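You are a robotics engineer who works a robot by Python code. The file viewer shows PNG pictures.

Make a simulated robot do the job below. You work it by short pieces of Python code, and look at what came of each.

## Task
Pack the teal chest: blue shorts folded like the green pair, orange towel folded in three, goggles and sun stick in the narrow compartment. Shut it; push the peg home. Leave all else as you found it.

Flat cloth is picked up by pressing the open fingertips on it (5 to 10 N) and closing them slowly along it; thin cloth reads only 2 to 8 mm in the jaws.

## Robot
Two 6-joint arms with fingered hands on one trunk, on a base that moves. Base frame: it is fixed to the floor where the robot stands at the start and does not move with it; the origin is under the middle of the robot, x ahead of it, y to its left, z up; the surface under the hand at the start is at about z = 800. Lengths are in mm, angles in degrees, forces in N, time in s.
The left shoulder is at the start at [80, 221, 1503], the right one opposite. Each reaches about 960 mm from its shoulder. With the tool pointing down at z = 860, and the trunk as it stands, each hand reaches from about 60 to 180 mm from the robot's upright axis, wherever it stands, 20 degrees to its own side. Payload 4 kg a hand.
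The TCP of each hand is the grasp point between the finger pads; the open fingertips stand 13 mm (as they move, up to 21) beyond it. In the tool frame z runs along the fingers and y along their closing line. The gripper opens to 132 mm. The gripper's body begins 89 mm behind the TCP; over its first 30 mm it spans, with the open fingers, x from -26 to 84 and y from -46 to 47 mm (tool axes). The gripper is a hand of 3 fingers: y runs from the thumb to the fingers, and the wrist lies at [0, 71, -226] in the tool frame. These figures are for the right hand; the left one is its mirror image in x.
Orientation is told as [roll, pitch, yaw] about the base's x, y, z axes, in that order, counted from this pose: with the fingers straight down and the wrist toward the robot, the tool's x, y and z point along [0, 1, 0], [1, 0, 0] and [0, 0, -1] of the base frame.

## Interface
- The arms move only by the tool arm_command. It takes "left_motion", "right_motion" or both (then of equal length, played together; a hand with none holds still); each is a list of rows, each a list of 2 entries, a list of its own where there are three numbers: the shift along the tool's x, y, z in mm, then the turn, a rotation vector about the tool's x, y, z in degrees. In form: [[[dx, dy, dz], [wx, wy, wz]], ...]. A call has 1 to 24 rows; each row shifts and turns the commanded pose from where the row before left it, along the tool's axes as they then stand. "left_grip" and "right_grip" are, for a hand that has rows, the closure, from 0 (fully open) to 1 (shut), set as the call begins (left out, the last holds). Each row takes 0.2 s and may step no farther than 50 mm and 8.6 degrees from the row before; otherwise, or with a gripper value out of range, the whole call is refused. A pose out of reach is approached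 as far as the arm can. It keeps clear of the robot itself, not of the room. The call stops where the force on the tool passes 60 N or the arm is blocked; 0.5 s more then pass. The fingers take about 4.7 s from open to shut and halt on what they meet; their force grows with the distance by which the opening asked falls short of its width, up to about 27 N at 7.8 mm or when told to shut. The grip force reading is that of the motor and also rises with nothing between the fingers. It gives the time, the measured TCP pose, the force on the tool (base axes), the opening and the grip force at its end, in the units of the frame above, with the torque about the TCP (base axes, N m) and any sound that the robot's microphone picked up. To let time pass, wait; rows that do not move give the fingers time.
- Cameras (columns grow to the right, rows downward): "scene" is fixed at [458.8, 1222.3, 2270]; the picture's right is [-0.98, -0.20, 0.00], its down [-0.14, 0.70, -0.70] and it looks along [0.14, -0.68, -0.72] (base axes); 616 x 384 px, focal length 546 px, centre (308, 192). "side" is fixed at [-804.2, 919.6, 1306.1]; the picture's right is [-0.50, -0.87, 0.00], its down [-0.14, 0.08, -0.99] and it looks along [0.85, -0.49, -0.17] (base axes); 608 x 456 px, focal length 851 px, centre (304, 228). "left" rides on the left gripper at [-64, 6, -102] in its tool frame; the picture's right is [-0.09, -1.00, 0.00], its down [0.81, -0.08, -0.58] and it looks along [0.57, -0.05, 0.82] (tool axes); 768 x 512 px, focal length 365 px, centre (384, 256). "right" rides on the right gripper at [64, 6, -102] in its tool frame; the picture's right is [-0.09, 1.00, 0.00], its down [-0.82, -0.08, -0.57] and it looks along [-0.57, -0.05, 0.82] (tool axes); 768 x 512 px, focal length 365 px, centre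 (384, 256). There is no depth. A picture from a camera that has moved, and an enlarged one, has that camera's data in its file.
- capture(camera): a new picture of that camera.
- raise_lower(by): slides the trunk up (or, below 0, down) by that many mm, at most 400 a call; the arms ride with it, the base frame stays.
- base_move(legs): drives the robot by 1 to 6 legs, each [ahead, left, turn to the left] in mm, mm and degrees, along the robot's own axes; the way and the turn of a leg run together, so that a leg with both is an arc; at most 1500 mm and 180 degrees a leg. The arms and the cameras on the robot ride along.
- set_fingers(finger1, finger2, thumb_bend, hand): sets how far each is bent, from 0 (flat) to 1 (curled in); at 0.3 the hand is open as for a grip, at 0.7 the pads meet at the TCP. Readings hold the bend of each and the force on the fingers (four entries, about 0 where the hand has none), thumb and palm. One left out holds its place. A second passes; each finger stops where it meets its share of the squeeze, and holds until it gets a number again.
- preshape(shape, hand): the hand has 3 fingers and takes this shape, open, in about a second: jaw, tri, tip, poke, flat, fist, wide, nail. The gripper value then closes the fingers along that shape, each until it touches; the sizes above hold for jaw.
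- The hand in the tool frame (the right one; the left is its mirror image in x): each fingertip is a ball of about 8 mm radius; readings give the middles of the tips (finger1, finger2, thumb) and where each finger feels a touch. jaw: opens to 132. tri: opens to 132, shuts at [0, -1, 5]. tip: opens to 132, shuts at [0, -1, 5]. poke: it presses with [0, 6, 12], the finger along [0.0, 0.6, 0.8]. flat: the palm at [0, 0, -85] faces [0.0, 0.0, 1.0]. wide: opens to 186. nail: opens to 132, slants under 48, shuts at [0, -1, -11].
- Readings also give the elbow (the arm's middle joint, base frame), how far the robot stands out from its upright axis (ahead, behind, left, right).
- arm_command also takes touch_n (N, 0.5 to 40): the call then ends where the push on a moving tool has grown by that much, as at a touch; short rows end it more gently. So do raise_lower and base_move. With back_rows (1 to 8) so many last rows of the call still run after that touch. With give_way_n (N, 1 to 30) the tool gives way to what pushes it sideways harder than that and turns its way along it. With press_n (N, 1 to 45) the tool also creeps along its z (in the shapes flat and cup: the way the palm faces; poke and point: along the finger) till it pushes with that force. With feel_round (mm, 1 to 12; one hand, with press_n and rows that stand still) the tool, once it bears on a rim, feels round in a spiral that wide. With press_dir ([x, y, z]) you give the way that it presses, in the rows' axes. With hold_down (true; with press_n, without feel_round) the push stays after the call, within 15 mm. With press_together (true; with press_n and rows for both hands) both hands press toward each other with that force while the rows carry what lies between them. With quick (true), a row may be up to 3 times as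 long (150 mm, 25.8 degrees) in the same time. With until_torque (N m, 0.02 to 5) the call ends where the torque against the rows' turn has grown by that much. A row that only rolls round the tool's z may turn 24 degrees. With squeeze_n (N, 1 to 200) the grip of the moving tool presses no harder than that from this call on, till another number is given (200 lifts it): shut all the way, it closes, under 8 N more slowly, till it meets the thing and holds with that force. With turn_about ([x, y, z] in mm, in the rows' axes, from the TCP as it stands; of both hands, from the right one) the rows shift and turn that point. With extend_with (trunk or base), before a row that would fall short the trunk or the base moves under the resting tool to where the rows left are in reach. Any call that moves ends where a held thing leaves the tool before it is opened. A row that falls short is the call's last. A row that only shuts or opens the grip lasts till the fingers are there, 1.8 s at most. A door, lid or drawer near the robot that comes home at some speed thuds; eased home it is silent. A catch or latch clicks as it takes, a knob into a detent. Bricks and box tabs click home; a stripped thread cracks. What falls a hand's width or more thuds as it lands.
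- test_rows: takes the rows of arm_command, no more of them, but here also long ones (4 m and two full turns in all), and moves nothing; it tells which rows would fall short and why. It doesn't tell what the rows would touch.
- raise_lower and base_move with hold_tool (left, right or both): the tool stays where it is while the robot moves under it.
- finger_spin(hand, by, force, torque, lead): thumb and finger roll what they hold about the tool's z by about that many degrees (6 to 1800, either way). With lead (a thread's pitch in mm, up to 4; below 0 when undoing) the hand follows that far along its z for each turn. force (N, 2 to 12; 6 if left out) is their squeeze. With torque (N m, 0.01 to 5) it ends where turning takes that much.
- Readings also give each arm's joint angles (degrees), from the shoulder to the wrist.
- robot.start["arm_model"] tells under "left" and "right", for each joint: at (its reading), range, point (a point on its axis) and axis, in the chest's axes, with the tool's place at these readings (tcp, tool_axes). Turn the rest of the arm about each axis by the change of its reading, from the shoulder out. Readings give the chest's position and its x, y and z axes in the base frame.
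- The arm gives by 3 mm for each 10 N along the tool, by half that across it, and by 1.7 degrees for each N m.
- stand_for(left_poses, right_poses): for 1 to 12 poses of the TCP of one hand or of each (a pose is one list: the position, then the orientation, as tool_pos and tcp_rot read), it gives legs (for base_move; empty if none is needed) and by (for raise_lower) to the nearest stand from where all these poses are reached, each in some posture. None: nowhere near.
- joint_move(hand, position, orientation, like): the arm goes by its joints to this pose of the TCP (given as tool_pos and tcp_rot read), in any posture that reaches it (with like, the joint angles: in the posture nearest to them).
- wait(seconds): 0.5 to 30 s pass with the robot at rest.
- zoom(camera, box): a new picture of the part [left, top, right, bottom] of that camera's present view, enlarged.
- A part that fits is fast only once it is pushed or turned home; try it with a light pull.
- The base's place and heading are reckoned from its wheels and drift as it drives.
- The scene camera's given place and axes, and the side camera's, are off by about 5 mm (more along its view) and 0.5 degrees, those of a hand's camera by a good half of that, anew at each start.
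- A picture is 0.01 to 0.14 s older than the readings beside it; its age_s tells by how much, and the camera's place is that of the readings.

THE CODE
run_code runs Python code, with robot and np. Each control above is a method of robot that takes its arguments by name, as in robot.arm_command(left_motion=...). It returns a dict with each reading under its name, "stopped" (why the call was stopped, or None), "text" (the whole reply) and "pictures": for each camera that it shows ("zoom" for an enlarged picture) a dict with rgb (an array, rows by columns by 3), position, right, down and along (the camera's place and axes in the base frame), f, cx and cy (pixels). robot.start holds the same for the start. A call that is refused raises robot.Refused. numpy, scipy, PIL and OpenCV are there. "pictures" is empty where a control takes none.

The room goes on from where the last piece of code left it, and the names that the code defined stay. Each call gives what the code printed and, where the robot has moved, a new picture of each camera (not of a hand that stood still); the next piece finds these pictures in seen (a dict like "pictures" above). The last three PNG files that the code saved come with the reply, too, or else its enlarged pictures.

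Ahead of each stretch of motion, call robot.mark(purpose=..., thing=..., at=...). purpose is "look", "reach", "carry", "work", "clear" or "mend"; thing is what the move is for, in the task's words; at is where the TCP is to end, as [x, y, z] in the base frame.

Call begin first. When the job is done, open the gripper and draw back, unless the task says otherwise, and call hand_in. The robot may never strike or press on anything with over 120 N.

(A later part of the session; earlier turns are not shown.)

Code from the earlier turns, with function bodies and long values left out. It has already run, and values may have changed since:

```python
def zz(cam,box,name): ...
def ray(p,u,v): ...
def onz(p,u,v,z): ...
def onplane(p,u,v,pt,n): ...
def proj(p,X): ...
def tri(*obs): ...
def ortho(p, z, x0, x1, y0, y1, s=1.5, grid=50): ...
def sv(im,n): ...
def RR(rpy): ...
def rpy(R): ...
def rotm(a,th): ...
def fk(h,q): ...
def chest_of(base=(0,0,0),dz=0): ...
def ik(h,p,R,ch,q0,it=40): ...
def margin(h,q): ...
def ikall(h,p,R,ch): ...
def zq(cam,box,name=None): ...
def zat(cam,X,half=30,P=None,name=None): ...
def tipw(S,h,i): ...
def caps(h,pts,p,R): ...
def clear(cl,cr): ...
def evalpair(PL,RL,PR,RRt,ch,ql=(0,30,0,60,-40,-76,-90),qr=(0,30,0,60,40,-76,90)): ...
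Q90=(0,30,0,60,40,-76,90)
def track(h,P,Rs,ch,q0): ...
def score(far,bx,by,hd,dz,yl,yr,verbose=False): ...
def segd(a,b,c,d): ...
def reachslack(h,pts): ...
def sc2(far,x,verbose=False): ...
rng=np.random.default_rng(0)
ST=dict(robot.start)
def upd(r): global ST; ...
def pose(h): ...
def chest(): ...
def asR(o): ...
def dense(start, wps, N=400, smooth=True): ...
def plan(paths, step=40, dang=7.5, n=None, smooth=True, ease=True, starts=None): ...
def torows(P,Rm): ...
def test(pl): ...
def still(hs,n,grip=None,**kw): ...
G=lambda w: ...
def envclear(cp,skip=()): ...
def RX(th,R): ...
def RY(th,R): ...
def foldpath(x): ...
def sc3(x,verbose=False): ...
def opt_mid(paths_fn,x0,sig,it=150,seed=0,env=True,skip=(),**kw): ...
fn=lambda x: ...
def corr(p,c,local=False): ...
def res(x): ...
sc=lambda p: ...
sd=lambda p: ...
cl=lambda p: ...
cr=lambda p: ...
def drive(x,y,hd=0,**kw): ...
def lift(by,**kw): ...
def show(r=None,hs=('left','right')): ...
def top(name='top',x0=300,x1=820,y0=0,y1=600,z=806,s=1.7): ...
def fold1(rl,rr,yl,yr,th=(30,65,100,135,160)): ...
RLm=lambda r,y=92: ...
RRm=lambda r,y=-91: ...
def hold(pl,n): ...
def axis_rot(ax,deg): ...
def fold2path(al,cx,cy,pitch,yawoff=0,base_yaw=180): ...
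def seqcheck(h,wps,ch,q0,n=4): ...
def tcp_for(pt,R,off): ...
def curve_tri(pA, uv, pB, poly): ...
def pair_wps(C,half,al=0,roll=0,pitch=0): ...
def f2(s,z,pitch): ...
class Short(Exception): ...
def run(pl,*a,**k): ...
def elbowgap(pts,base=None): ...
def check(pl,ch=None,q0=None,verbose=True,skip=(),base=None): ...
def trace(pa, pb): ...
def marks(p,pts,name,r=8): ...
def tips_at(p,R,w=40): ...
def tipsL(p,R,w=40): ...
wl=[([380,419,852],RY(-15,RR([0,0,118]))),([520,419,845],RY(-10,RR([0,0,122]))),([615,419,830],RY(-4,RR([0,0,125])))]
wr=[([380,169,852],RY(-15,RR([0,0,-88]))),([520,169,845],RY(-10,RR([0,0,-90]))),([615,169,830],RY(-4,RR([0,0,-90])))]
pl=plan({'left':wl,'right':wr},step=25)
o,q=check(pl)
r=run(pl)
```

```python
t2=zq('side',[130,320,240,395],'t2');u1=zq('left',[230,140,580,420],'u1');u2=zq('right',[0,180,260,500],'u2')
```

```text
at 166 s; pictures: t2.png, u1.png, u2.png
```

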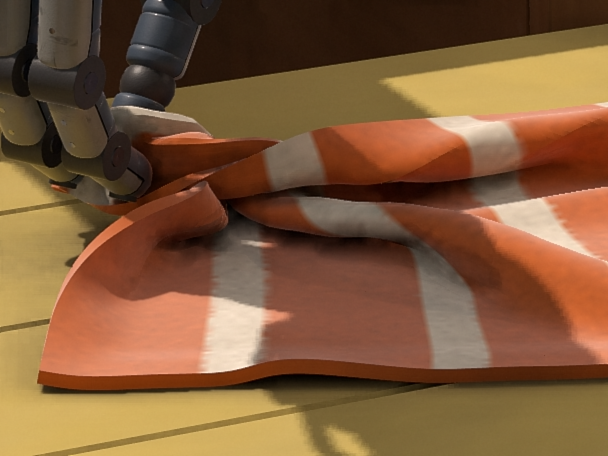

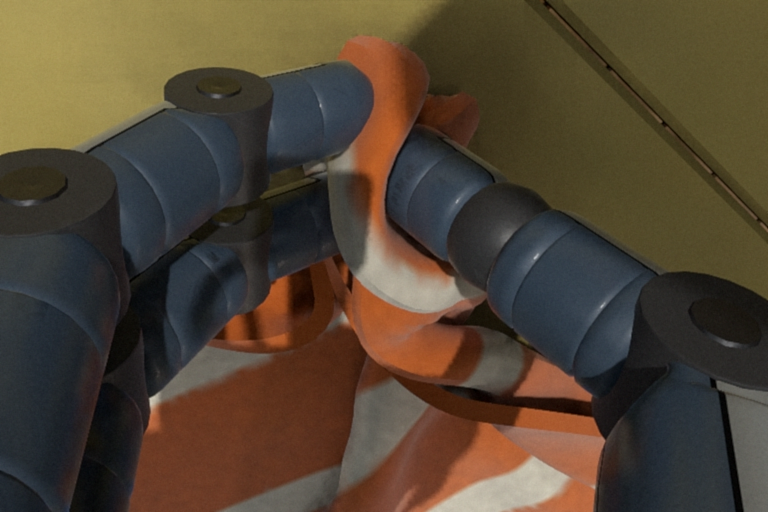

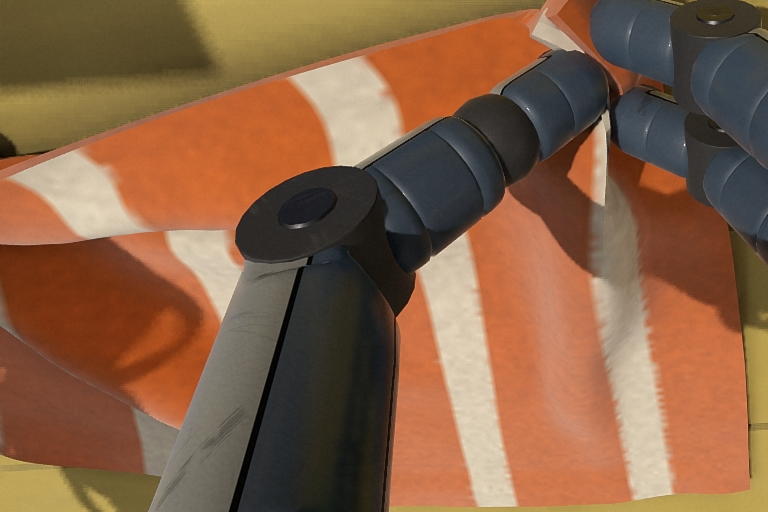

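```python
robot.mark(purpose='clear',thing='orange towel',at=[590,450,900])
pl=hold(plan({'left':[([617,424,845],RY(-4,RR([0,0,122]))),([600,450,905],RY(-8,RR([0,0,110])))],'right':[([615,160,842],RY(-4,RR([0,0,-90]))),([570,140,900],RY(-8,RR([0,0,-90])))]},step=14),5);o,q=check(pl)
r=run(pl,grip={'left':G(50),'right':G(42)});top(y0=-50,y1=550)
t2=zq('side',[100,290,360,410],'t2')
```

```text
rows 12 L err 0 marg 33 dq 3 | R err 0 marg 12 dq 8 | clear 154 at 0 env (55, 'sun', 5, 'left', 1) elbow 289 qend {'left': [0, 37, 0, 67, 38, -82, 109], 'right': [0, 35, 0, 69, 40, -95, 94]}
t 170.7 stopped: None base [-131.0, 289.9, 0.3] chestz 1359.7 {}
  left [599.7, 450.3, 904.9] [-7.4, 2.6, 110.0] F [0.9, -0.3, -1.1] w 51.2 gf 0.0 ff [0.1, 0.0, 0.1, 0.1, 0.0, 0.0] q [0, 36, 0, 69, 38, -82, 110]
  right [569.4, 139.4, 898.5] [7.9, 0.3, -90.1] F [-0.1, -0.3, -0.1] w 42.6 gf 0.1 ff [0.0, 0.1, 0.0, 0.1, 0.0, 0.0] q [1, 34, 0, 71, 41, -95, 94]
at 171 s; pictures: scene, right, left, side, top.png, t2.png
```

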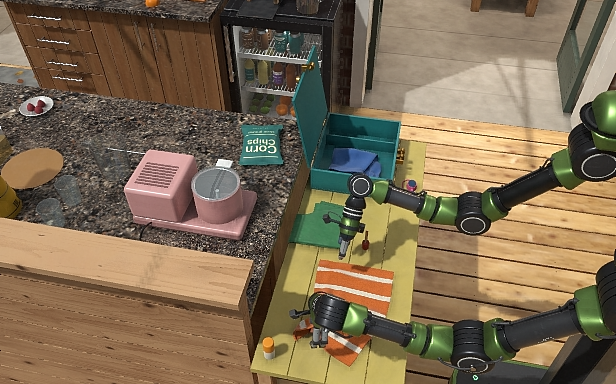

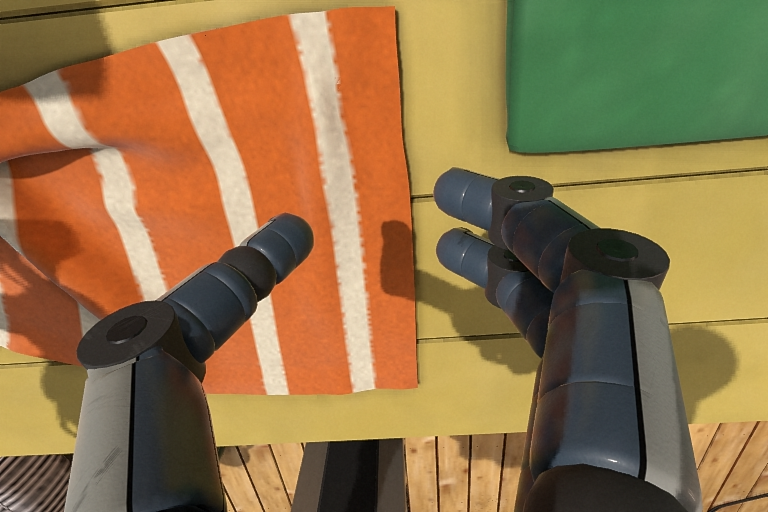

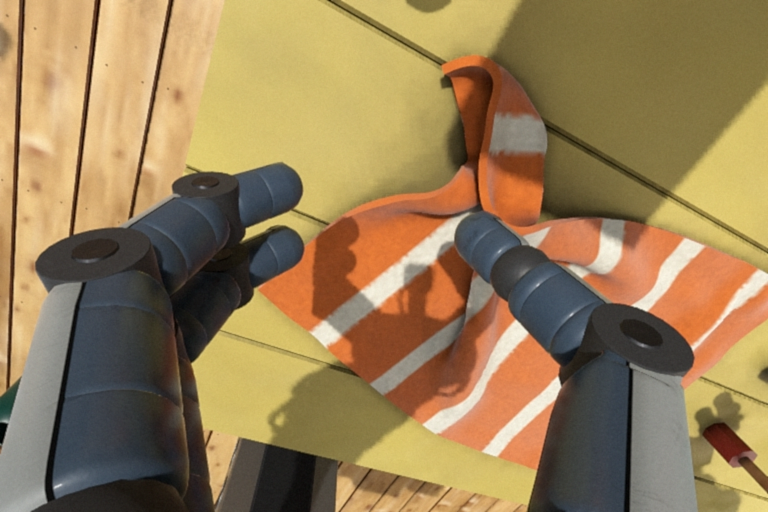

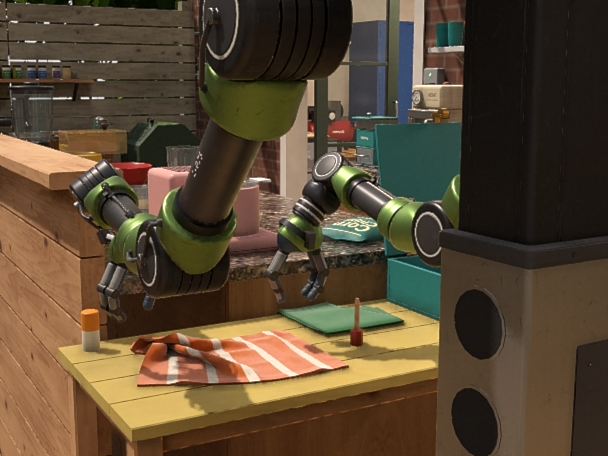

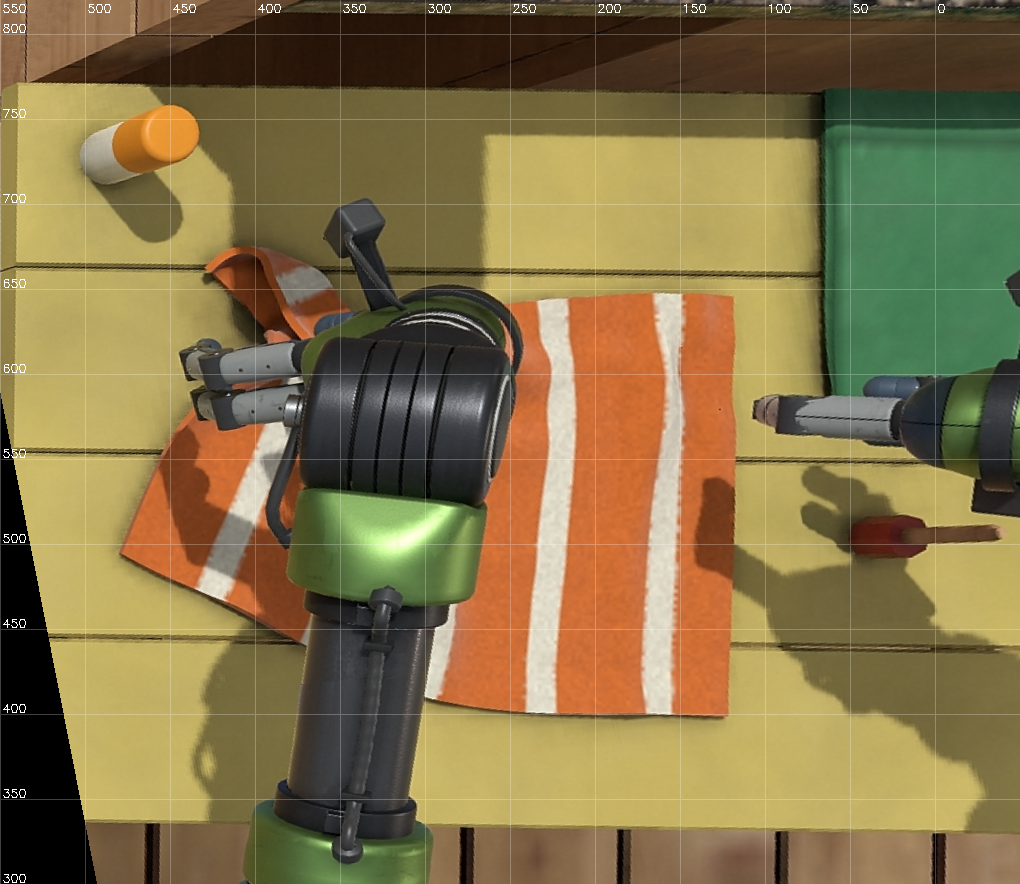

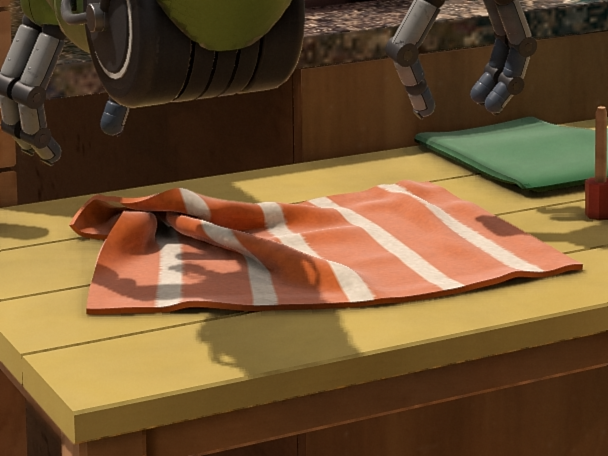

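```python
P8=dict(seen)
u1=zq('left',[340,30,660,300],'u1');t2=zq('side',[120,315,230,390],'t2');t4=zq('scene',[280,305,340,360],'t4')
```

```text
at 171 s; pictures: u1.png, t2.png, t4.png
```

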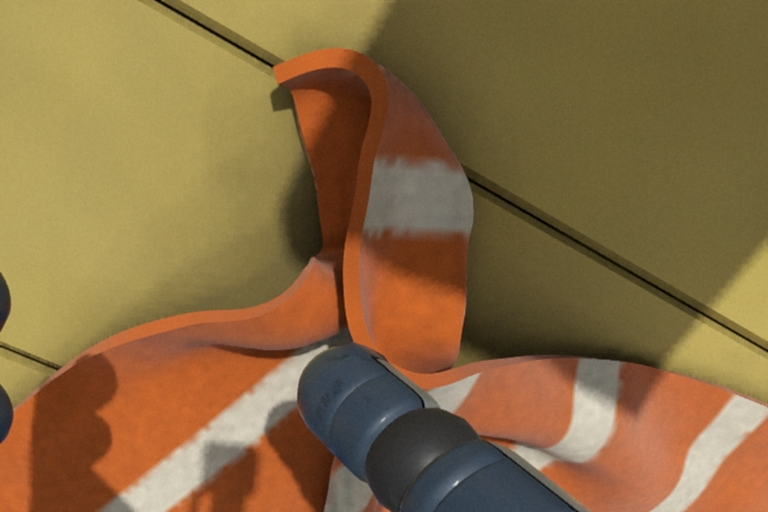

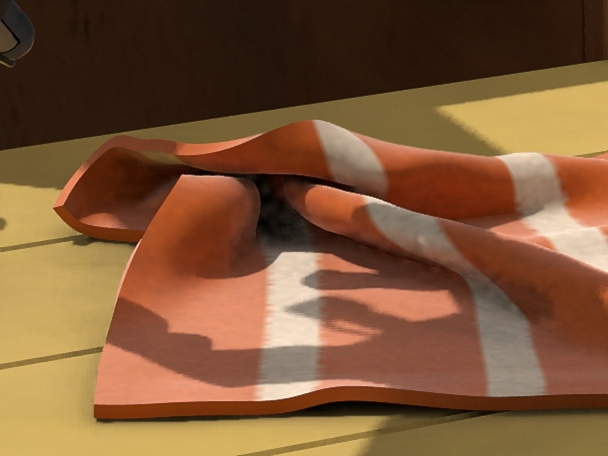

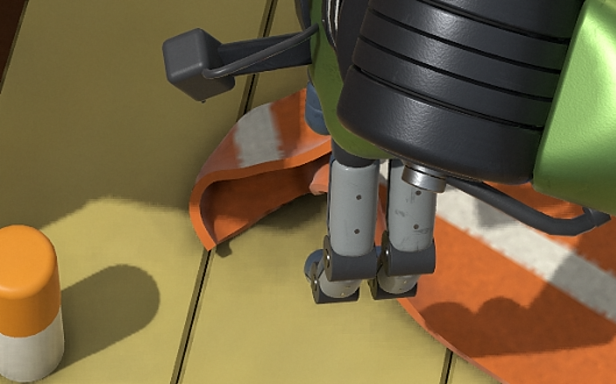

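```python
robot.mark(purpose='work',thing='orange towel',at=[440,450,816])
RLs=RR([0,0,70]);RRs=RR([0,0,-90])
pl=plan({'left':[([535,432,870],RR([0,0,78])),([520,428,826],RLs)],'right':[([600,200,870],RY(-2,RRs)),([605,215,826],RRs)]},step=25,dang=7);o,q=check(pl)
marks(cl(P8['left']),tipsL([520,428,818],RLs,50),'u1')
pl2=plan({'left':[([445,447,817],RR([0,0,92]))],'right':[([605,215,817],RRs)]},starts={'left':(np.array([520,428,817.]),RLs),'right':(np.array([605,215,817.]),RRs)},n=8);o2,q2=check(pl2,q0=q)
```

```text
rows 7 L err 0 marg 11 dq 5 | R err 128 marg 0 dq 17 | clear 122 at 7 env (80, 'peg', 4, 'right', 1) elbow 289 qend {'left': [-2, 36, 0, 55, 39, -103, 77], 'right': [-6, 66, 0, 12, 44, -66, 77]}
rows 8 L err 0 marg 13 dq 4 | R err 109 marg 0 dq 0 | clear 122 at 0 env (104, 'counter', 5, 'right', 1) elbow 209 qend {'left': [0, 18, 0, 83, 40, -98, 98], 'right': [-6, 65, 0, 12, 43, -69, 80]}
at 171 s; pictures: u1.png
```

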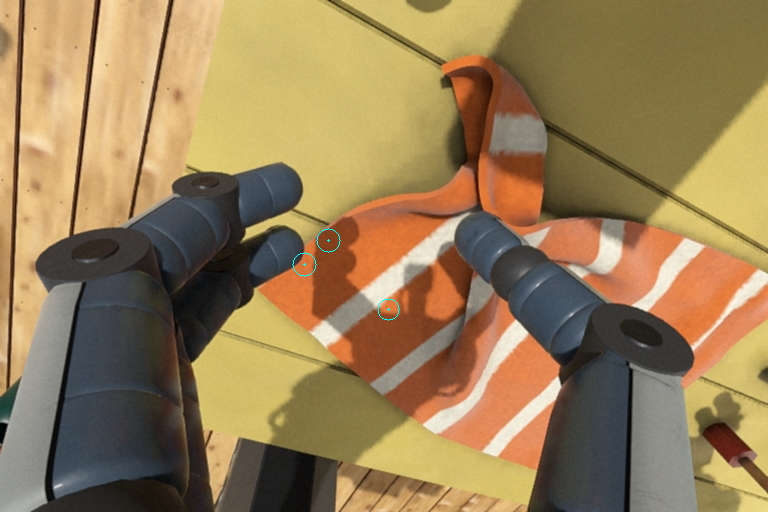

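```python
RRs=RR([0,0,-100])
pl=plan({'left':[([535,428,870],RR([0,0,78])),([516,422,825],RLs)],'right':[([575,195,870],RY(-2,RRs)),([580,215,825],RRs)]},step=25,dang=7);o,q=check(pl)
assert o[:,[0,3]].max()<1
r=run(pl)
r=still(('left','right'),8,press_n=4)
pL,_=pose('left');pR,RR_=pose('right')
pl=plan({'left':[([441,441,pL[2]],RR([0,0,92]))],'right':[(pR,RR_)]},n=9);check(pl)
r=run(pl,press_n=4)
u1=zq('left',[200,0,768,400],'u1');t2=zq('side',[100,290,360,420],'t2');top(y0=-50,y1=550)
```

```text
rows 7 L err 0 marg 12 dq 5 | R err 0 marg 21 dq 8 | clear 115 at 7 env (75, 'peg', 4, 'right', 1) elbow 285 qend {'left': [-2, 36, 0, 56, 39, -103, 77], 'right': [-7, 43, 0, 43, 39, -76, 101]}
t 172.8 stopped: None base [-131.0, 289.9, 0.3] chestz 1359.7 {}
  left [515.9, 422.3, 824.9] [-0.1, 0.0, 69.9] F [1.5, 0.1, -1.2] w 51.2 gf 0.0 ff [0.0, 0.1, 0.0, 0.1, 0.0, 0.0] q [-3, 35, 0, 58, 39, -104, 78]
  right [580.2, 215.1, 825.6] [0.2, -0.2, -100.0] F [0.2, -0.5, 0.4] w 42.6 gf 0.0 ff [0.0, 0.0, 0.0, 0.1, 0.0, 0.0] q [-7, 42, 0, 46, 39, -77, 102]
t 175.0 stopped: None base [-131.0, 289.9, 0.2] chestz 1359.7 {}
  left [516.5, 422.2, 816.7] [-0.3, -0.3, 70.0] F [1.3, 0.6, 3.5] w 50.0 gf 0.1 ff [0.0, 0.0, 0.1, 0.0, 0.1, 0.0] q [-3, 35, 0, 57, 39, -102, 77]
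  right [580.0, 214.6, 816.8] [0.3, -0.3, -100.0] F [-1.0, -0.3, 4.9] w 41.6 gf 0.1 ff [0.1, 0.0, 0.1, 0.0, 0.0, 0.0] q [-7, 42, 0, 44, 39, -76, 100]
   > left_mean force : [1.18, 0.22, 1.67]
   > right_mean force : [-0.06, -0.34, 1.79]
rows 9 L err 0 marg 14 dq 4 | R err 0 marg 29 dq 0 | clear 114 at 0 env (125, 'peg', 2, 'right', 1) elbow 205 qend {'left': [0, 17, 0, 84, 40, -97, 99], 'right': [-7, 43, 0, 41, 39, -75, 99]}
t 177.3 stopped: None base [-131.0, 289.9, 0.3] chestz 1359.7 {}
  left [442.0, 441.0, 816.4] [-0.1, -0.2, 91.8] F [3.1, -0.7, 3.9] w 51.2 gf 0.0 ff [0.0, 0.0, 0.0, 0.0, 0.1, 0.0] q [0, 17, 0, 85, 40, -97, 99]
  right [580.1, 214.6, 817.1] [0.3, -0.2, -100.0] F [0.5, -0.1, 3.6] w 41.4 gf 0.1 ff [0.0, 0.0, 0.0, 0.1, 0.0, 0.0] q [-7, 42, 0, 44, 39, -76, 100]
at 177 s; pictures: scene, right, left, side, u1.png, t2.png, top.png
```

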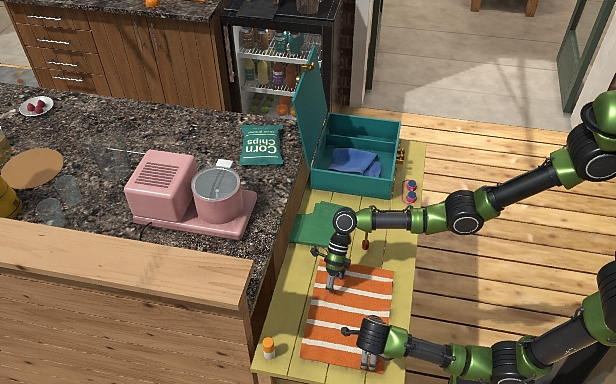

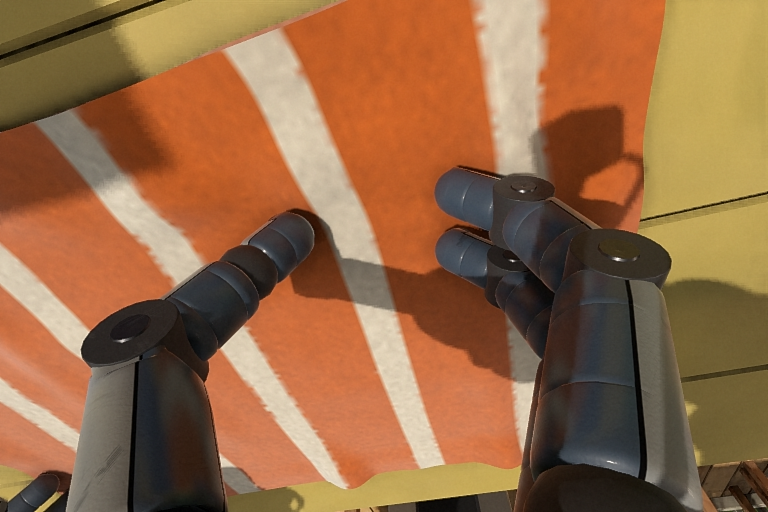

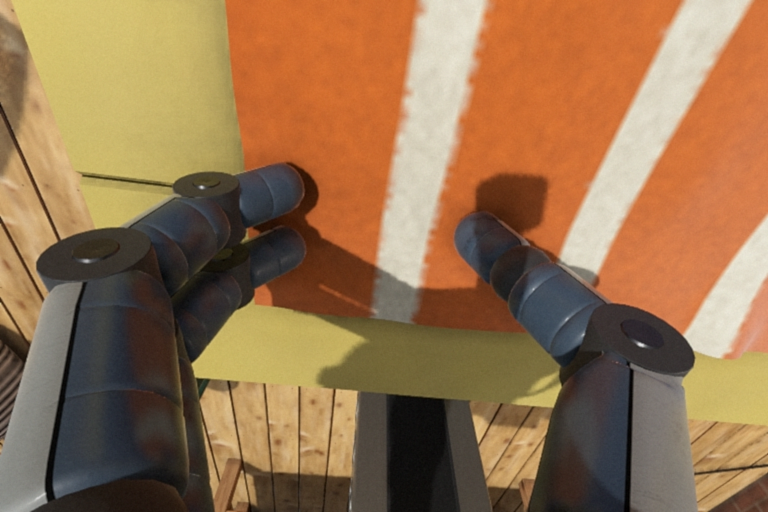

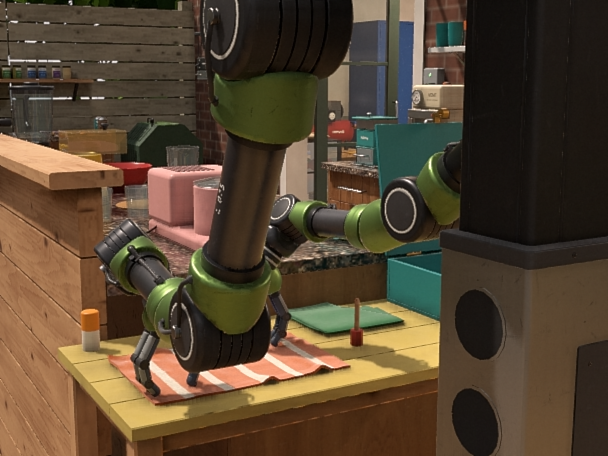

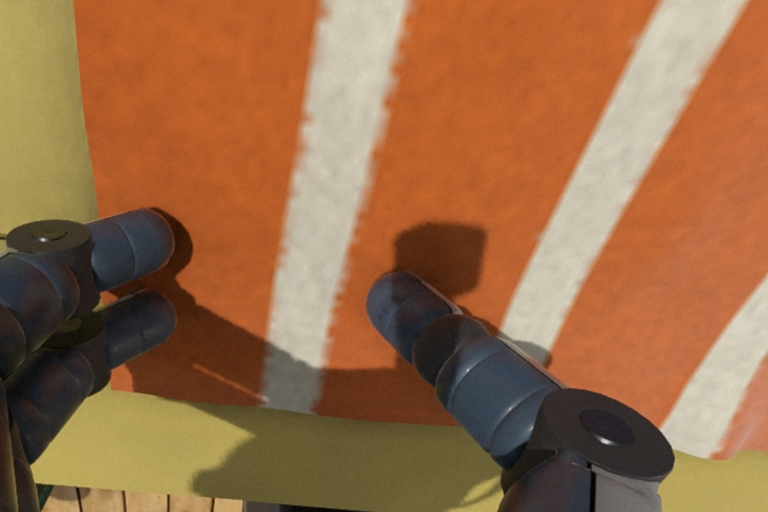

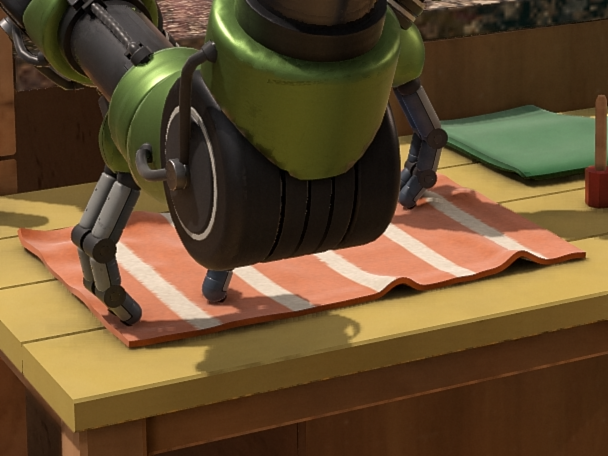

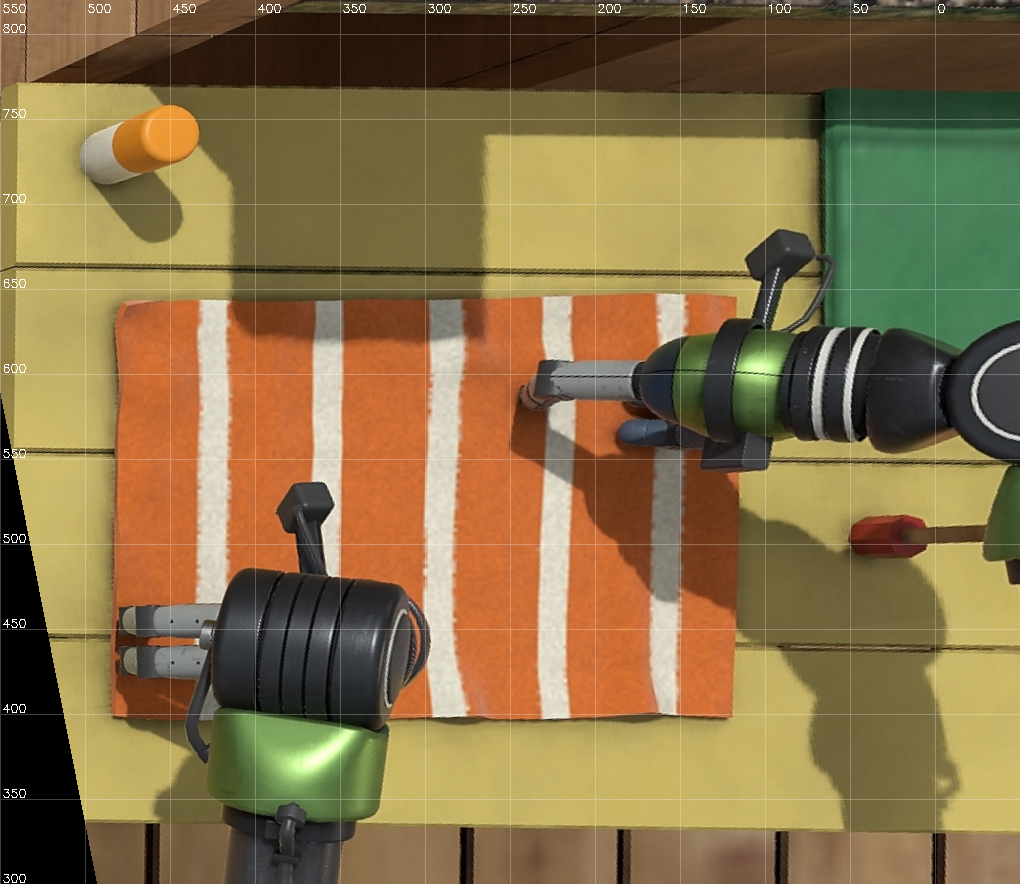

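```python
def towelposes(x):
    xf,xn=619,423;yl0,yr0,rl,rr=x[4:8]
    out=[]
    for y,z,f in ((453,817,0),(365,875,.5),(290,832,1)):
        out.append(([xf,y,z],RX(rl*f,RR([0,0,yl0])),[xn,y,z],RX(rr*f,RR([0,0,yr0]))))
    for y,z,f in ((147,817,0),(235,880,.5),(315,840,1)):
        out.append(([xf,y,z],RX(-rr*f,RR([0,0,yl0])),[xn,y,z],RX(-rl*f,RR([0,0,yr0]))))
    return out
def sc4(x,verbose=False):
    ps=towelposes(x)
    o=evalpair([p[0] for p in ps],[p[1] for p in ps],[p[2] for p in ps],[p[3] for p in ps],chest_of(x[:3],x[3]),ql=Q90,qr=Q90)
    if verbose: print(o)
    return min(o[:,4].min(),4*o[:,2:4].min())-5*o[:,:2].max()
for hd in (0,-15,-25):
    lo=np.array([-130,150,hd,-220,80,-100,10,15]);hi=np.array([20,450,hd,0,100,-80,10,15])
    x=np.array([-20,300-4*hd,hd,-120,90,-90,10,15.]);best=sc4(x)
    for i in range(220):
        y=np.clip(x+rng.normal(size=8)*(hi-lo)*(.15 if i<110 else .05)*(rng.random(8)<.5),lo,hi);s=sc4(y)
        if s>best:best,x=s,y
    print(best,x.round(0));sc4(x,True)
```

```text
24.5 [ 20. 300.   0. -72.  85. -98.  10.  15.]
[[ 0.   0.  24.  36.  25. ]
 [ 0.   0.  23.  42.  46. ]
 [ 0.   0.  35.  41.  62. ]
 [ 0.1  0.   7.  26.  61. ]
 [ 0.   0.  35.  27.  61. ]
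 [ 0.   0.  32.  36.  58. ]]
40.0 [   8.  429.  -15. -111.   87.  -95.   10.   15.]
[[ 0.  0. 26. 37. 40.]
 [ 0.  0. 25. 23. 61.]
 [ 0.  0. 36. 20. 61.]
 [ 0.  0. 11. 10. 61.]
 [ 0.  0. 39. 10. 61.]
 [ 0.  0. 38. 21. 61.]]
49.5 [ 20. 436. -25. -37.  90. -96.  10.  15.]
[[ 0.1  0.  35.  47.  50. ]
 [ 0.   0.  34.  32.  61. ]
 [ 0.   0.  45.  27.  61. ]
 [ 0.   0.  13.  21.  61. ]
 [ 0.   0.  47.  20.  61. ]
 [ 0.   0.  45.  32.  61. ]]
at 177 s; pictures: none, as the robot has not moved
```

```python
robot.mark(purpose='reach',thing='orange towel',at=[619,452,817])
RLf=RR([0,0,87]);RRf=RR([0,0,-96])
r=lift(70)
pl=plan({'left':[([462,450,880],RR([0,0,89])),([470,445,870],RLf)],'right':[([400,270,890],RR([0,0,-98])),([276,435,870],RRf)]},step=35);o,q=check(pl);print(o[:,6].round())
assert o[:,[0,3]].max()<1 and o[:,6].min()>15
r=run(pl,grip={'left':G(40),'right':G(40)})
r=drive(17,300)
```

```text
t 178.8 stopped: None base [-131.0, 289.9, 0.3] chestz 1430.2 {}
  left [440.5, 441.0, 883.4] [0.2, 0.0, 91.9] F [0.9, 0.0, -1.4] w 51.2 gf 0.0 ff [0.0, 0.0, 0.1, 0.1, 0.1, 0.0] q [0, 17, 0, 85, 40, -97, 99]
  right [580.2, 215.3, 884.7] [0.2, -0.2, -100.0] F [-0.2, -0.5, -0.1] w 43.2 gf 0.1 ff [0.1, 0.0, 0.1, 0.1, 0.2, 0.0] q [-7, 42, 0, 44, 39, -76, 100]
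rows 12 L err 0 marg 18 dq 1 | R err 0 marg 29 dq 13 | clear 14 at 12 env (135, 'peg', 4, 'right', 1) elbow 103 qend {'left': [0, 23, 0, 73, 40, -96, 91], 'right': [-43, 8, 0, 93, 27, -71, 137]}
[169. 153. 137. 122. 109.  99.  93.  88.  80.  65.  57.  37.  14.]
Traceback (most recent call last):
  File "code88", line 5, in <module>
    assert o[:,[0,3]].max()<1 and o[:,6].min()>15
           ^^^^^^^^^^^^^^^^^^^^^^^^^^^^^^^^^^^^^^
AssertionError
at 179 s; pictures: scene, right, left, side
```

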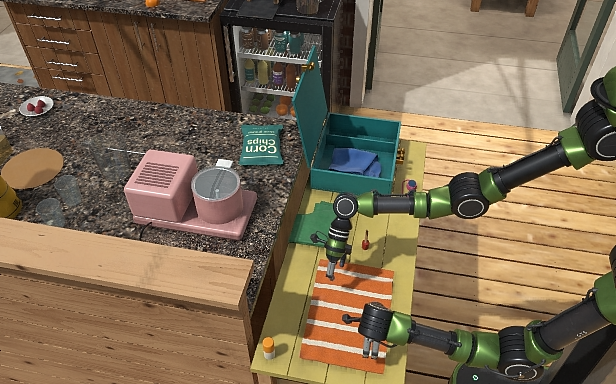

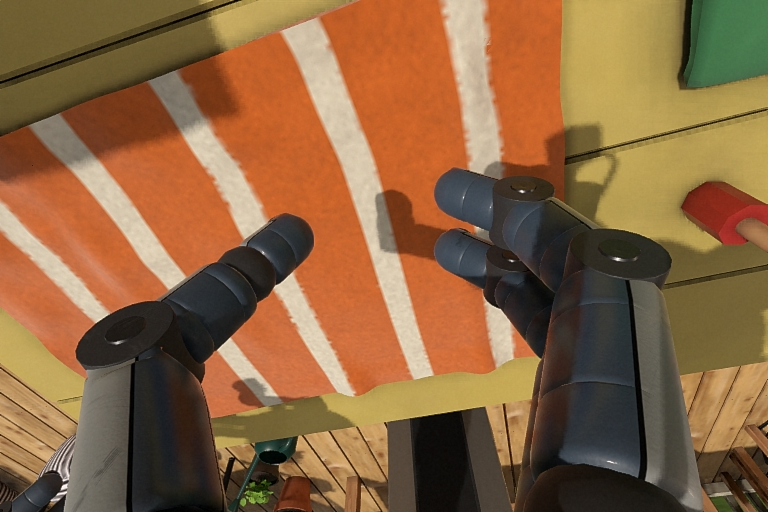

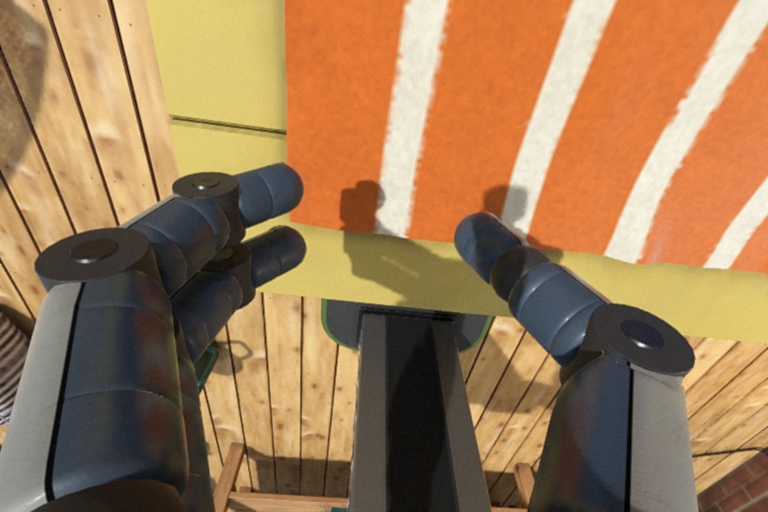

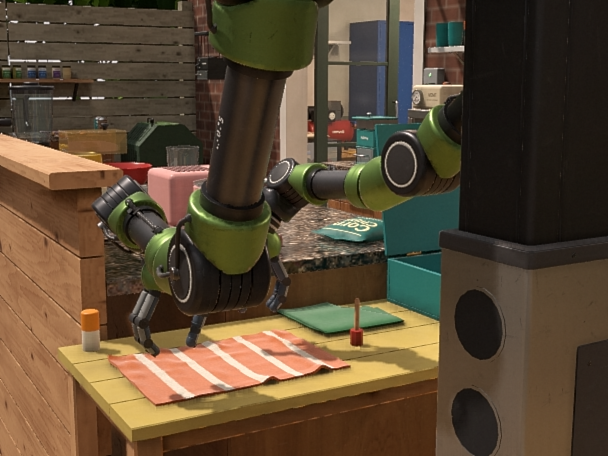

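```python
pl=plan({'left':[([462,450,880],RR([0,0,89])),([470,445,870],RLf)],'right':[([400,265,890],RR([0,0,-98])),([276,400,865],RRf)]},step=35);o,q=check(pl)
assert o[:,[0,3]].max()<1 and o[:,6].min()>15
r=run(pl,grip={'left':G(40),'right':G(40)})
r=drive(17,300)
top(y0=-50,y1=550)
```

```text
rows 11 L err 0 marg 18 dq 1 | R err 0 marg 29 dq 14 | clear 48 at 11 env (134, 'peg', 4, 'right', 1) elbow 104 qend {'left': [0, 23, 0, 73, 40, -96, 91], 'right': [-39, 5, 0, 97, 28, -73, 134]}
t 182.2 stopped: None base [-131.0, 289.9, 0.3] chestz 1430.2 {}
  left [470.3, 444.5, 870.9] [0.1, 0.0, 87.3] F [1.3, -0.1, -1.5] w 40.0 gf 0.0 ff [0.1, 0.0, 0.0, 0.0, 0.0, 0.0] q [0, 22, 0, 74, 40, -97, 92]
  right [275.7, 399.4, 866.7] [-0.2, 0.3, -96.2] F [-0.4, -0.6, 0.3] w 40.0 gf 0.1 ff [0.0, 0.1, 0.0, 0.1, 0.0, 0.0] q [-39, 4, 0, 98, 28, -73, 134]
t 184.5 stopped: None base [18.9, 302.2, 0.4] chestz 1430.2 {}
  left [619.0, 454.4, 871.1] [0.1, 0.0, 87.3] F [1.3, 0.2, -1.5] w 40.0 gf 0.0 ff [0.0, 0.1, 0.0, 0.1, 0.0, 0.1] q [0, 22, 0, 74, 40, -97, 92]
  right [424.6, 408.8, 866.3] [-0.2, 0.3, -96.1] F [-0.2, -0.4, 0.0] w 40.0 gf 0.1 ff [0.0, 0.0, 0.0, 0.0, 0.0, 0.1] q [-39, 4, 0, 98, 29, -73, 134]
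at 185 s; pictures: scene, right, left, side, top.png
```

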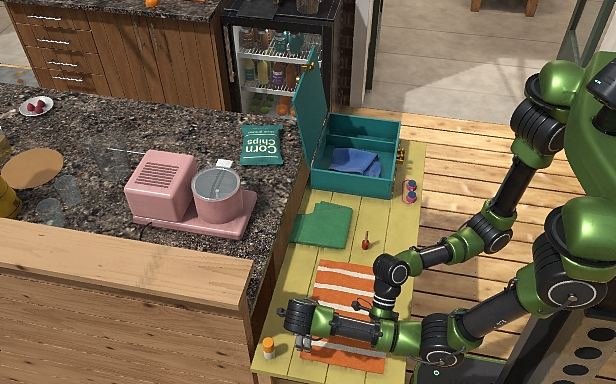

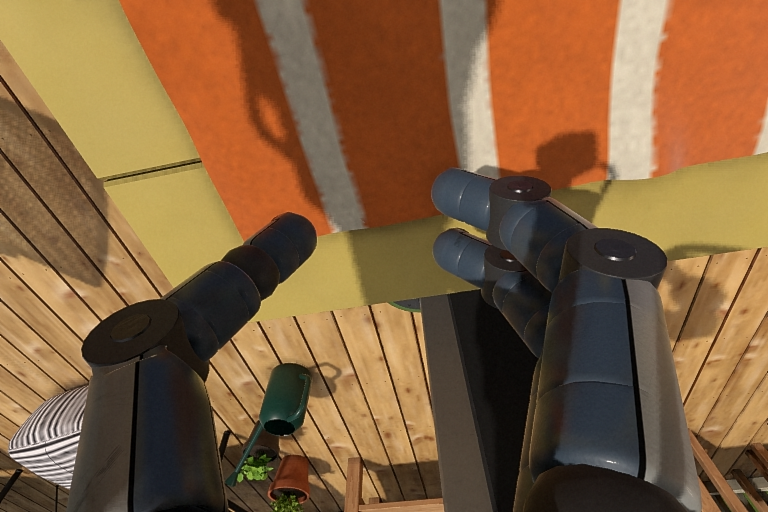

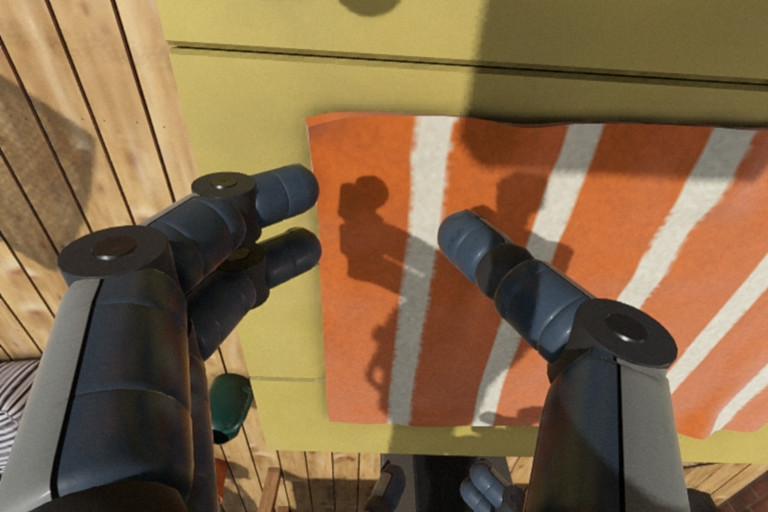

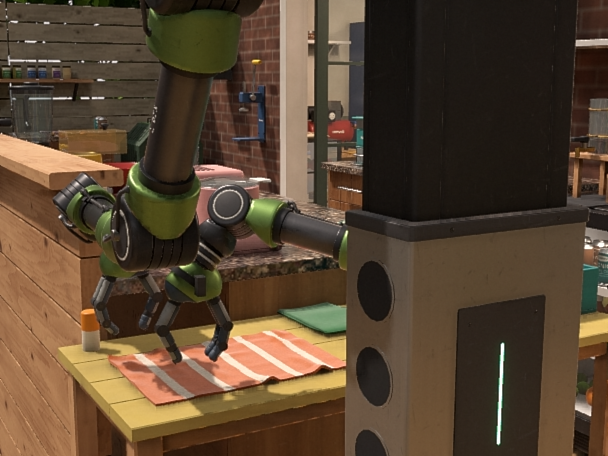

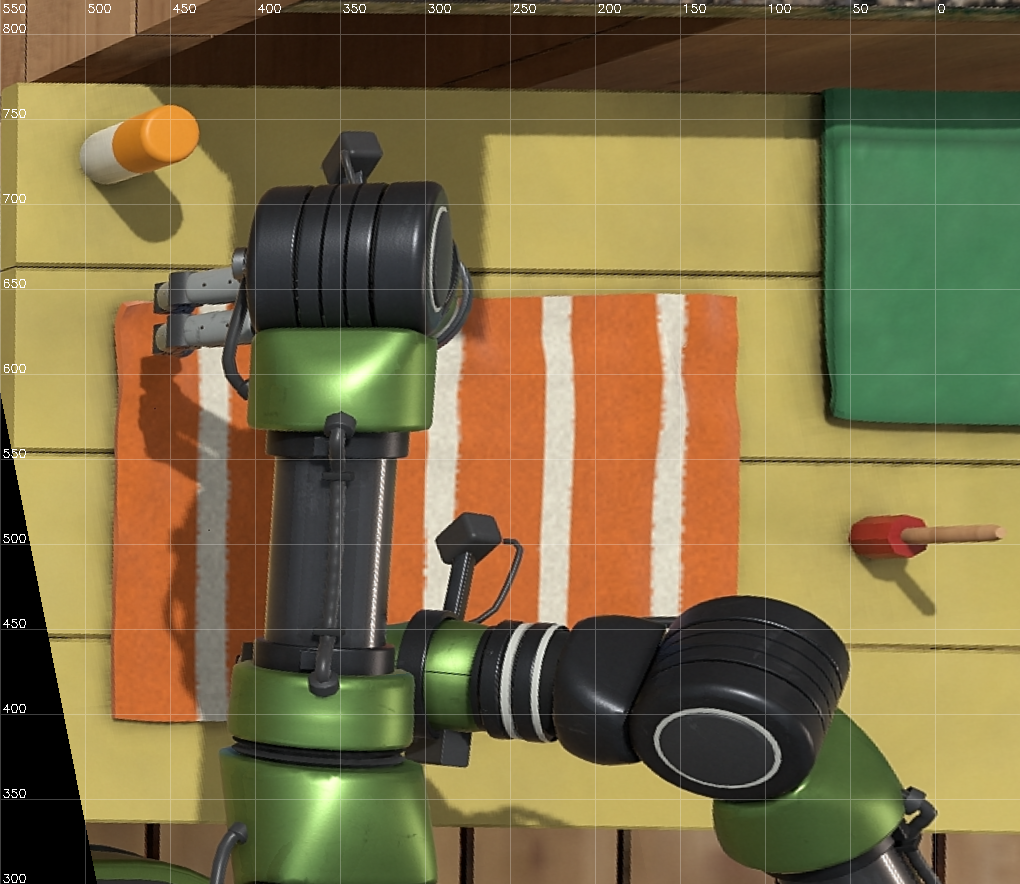

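```python
L=cl(seen['left']);Rr=cr(seen['right'])
print('L far corner',onz(L,306,119,810),'edge',onz(L,322,280,806),'near corner',onz(L,329,422,806),'gap end',onz(L,168,44,802),'(true 664.4 538.8)')
print('R edge',onz(Rr,120,2,806),onz(Rr,243,238,806),'near edge',onz(Rr,345,231,806),onz(Rr,630,181,806))
```

```text
L far corner [638.21 488.79 810.  ] edge [544.39 487.25 806.  ] near corner [390.51 489.38 806.  ] gap end [663.32 544.44 802.  ] (true 664.4 538.8)
R edge [506.72 487.43 806.  ] [400.97 486.94 806.  ] near edge [394.14 432.44 806.  ] [393.58 290.35 806.  ]
at 185 s; pictures: none, as the robot has not moved
```

```python
pl=plan({'left':[([617,456,845],RLf),([615,457,823],RLf)],'right':[([421,440,845],RRf),([419,457,823],RRf)]},step=18);o,q=check(pl)
r=run(pl)
r=still(('left','right'),9,press_n=7)
robot.mark(purpose='work',thing='orange towel',at=[615,457,816])
r=still(('left','right'),8,grip={'left':1,'right':1},press_n=7)
print([tipw(ST,'left',i).round() for i in range(3)],[tipw(ST,'right',i).round() for i in range(3)])
top(y0=-50,y1=550);u1=zq('left',[250,80,530,340],'u1');u2=zq('right',[250,80,530,340],'u2')
```

```text
rows 4 L err 0 marg 20 dq 2 | R err 0 marg 37 dq 4 | clear 21 at 4 env (37, 'sun', 5, 'left', 4) elbow 101 qend {'left': [0, 23, 0, 64, 40, -90, 86], 'right': [-44, 9, 0, 85, 27, -63, 135]}
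t 185.9 stopped: None base [18.9, 302.2, 0.4] chestz 1430.2 {}
  left [615.6, 457.4, 822.7] [0.1, 0.0, 87.3] F [1.3, 0.1, -1.3] w 40.0 gf 0.0 ff [0.1, 0.1, 0.1, 0.1, 0.0, 0.0] q [0, 22, 0, 66, 40, -91, 86]
  right [419.6, 457.5, 822.7] [-0.3, 0.2, -96.1] F [0.0, 0.0, -0.3] w 40.0 gf 0.0 ff [0.1, 0.0, 0.0, 0.0, 0.0, 0.1] q [-44, 8, 0, 86, 27, -63, 135]
t 188.3 stopped: None base [18.9, 302.2, 0.4] chestz 1430.3 {}
  left [615.9, 456.8, 816.2] [0.0, 0.1, 86.8] F [-0.4, 0.1, 7.6] w 39.6 gf 0.1 ff [0.1, 0.0, 0.1, 0.0, 0.0, 0.1] q [0, 23, 0, 64, 40, -90, 85]
  right [419.3, 457.2, 816.7] [0.0, -0.2, -96.2] F [-1.4, -1.4, 7.5] w 40.0 gf 0.0 ff [0.0, 0.1, 0.1, 0.0, 0.0, 0.0] q [-44, 9, 0, 84, 27, -63, 135]
   > left_mean force : [0.11, 0.05, 5.49]
   > right_mean force : [-0.78, -1.2, 5.04]
t 192.2 stopped: None base [18.9, 302.2, 0.4] chestz 1430.3 {}
  left [615.9, 457.0, 815.2] [-0.1, 0.0, 86.9] F [-0.6, 0.1, 7.1] w 3.2 gf 26.8 ff [0.0, 0.1, 0.0, 0.1, 0.1, 0.0] q [0, 23, 0, 64, 40, -90, 85]
  right [420.0, 457.9, 816.9] [0.1, 0.0, -96.2] F [0.6, -0.8, 6.5] w 0.0 gf 26.8 ff [0.0, 0.1, 0.0, 0.0, 0.0, 0.1] q [-44, 9, 0, 84, 27, -62, 134]
   > left_mean force : [0.52, 0.38, 6.26]
   > right_mean force : [0.41, -0.75, 6.28]
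[array([628., 462., 810.]), array([604., 463., 812.]), array([615., 447., 814.])] [array([431., 451., 812.]), array([407., 454., 812.]), array([420., 466., 812.])]
at 192 s; pictures: scene, right, left, side, top.png, u1.png, u2.png
```

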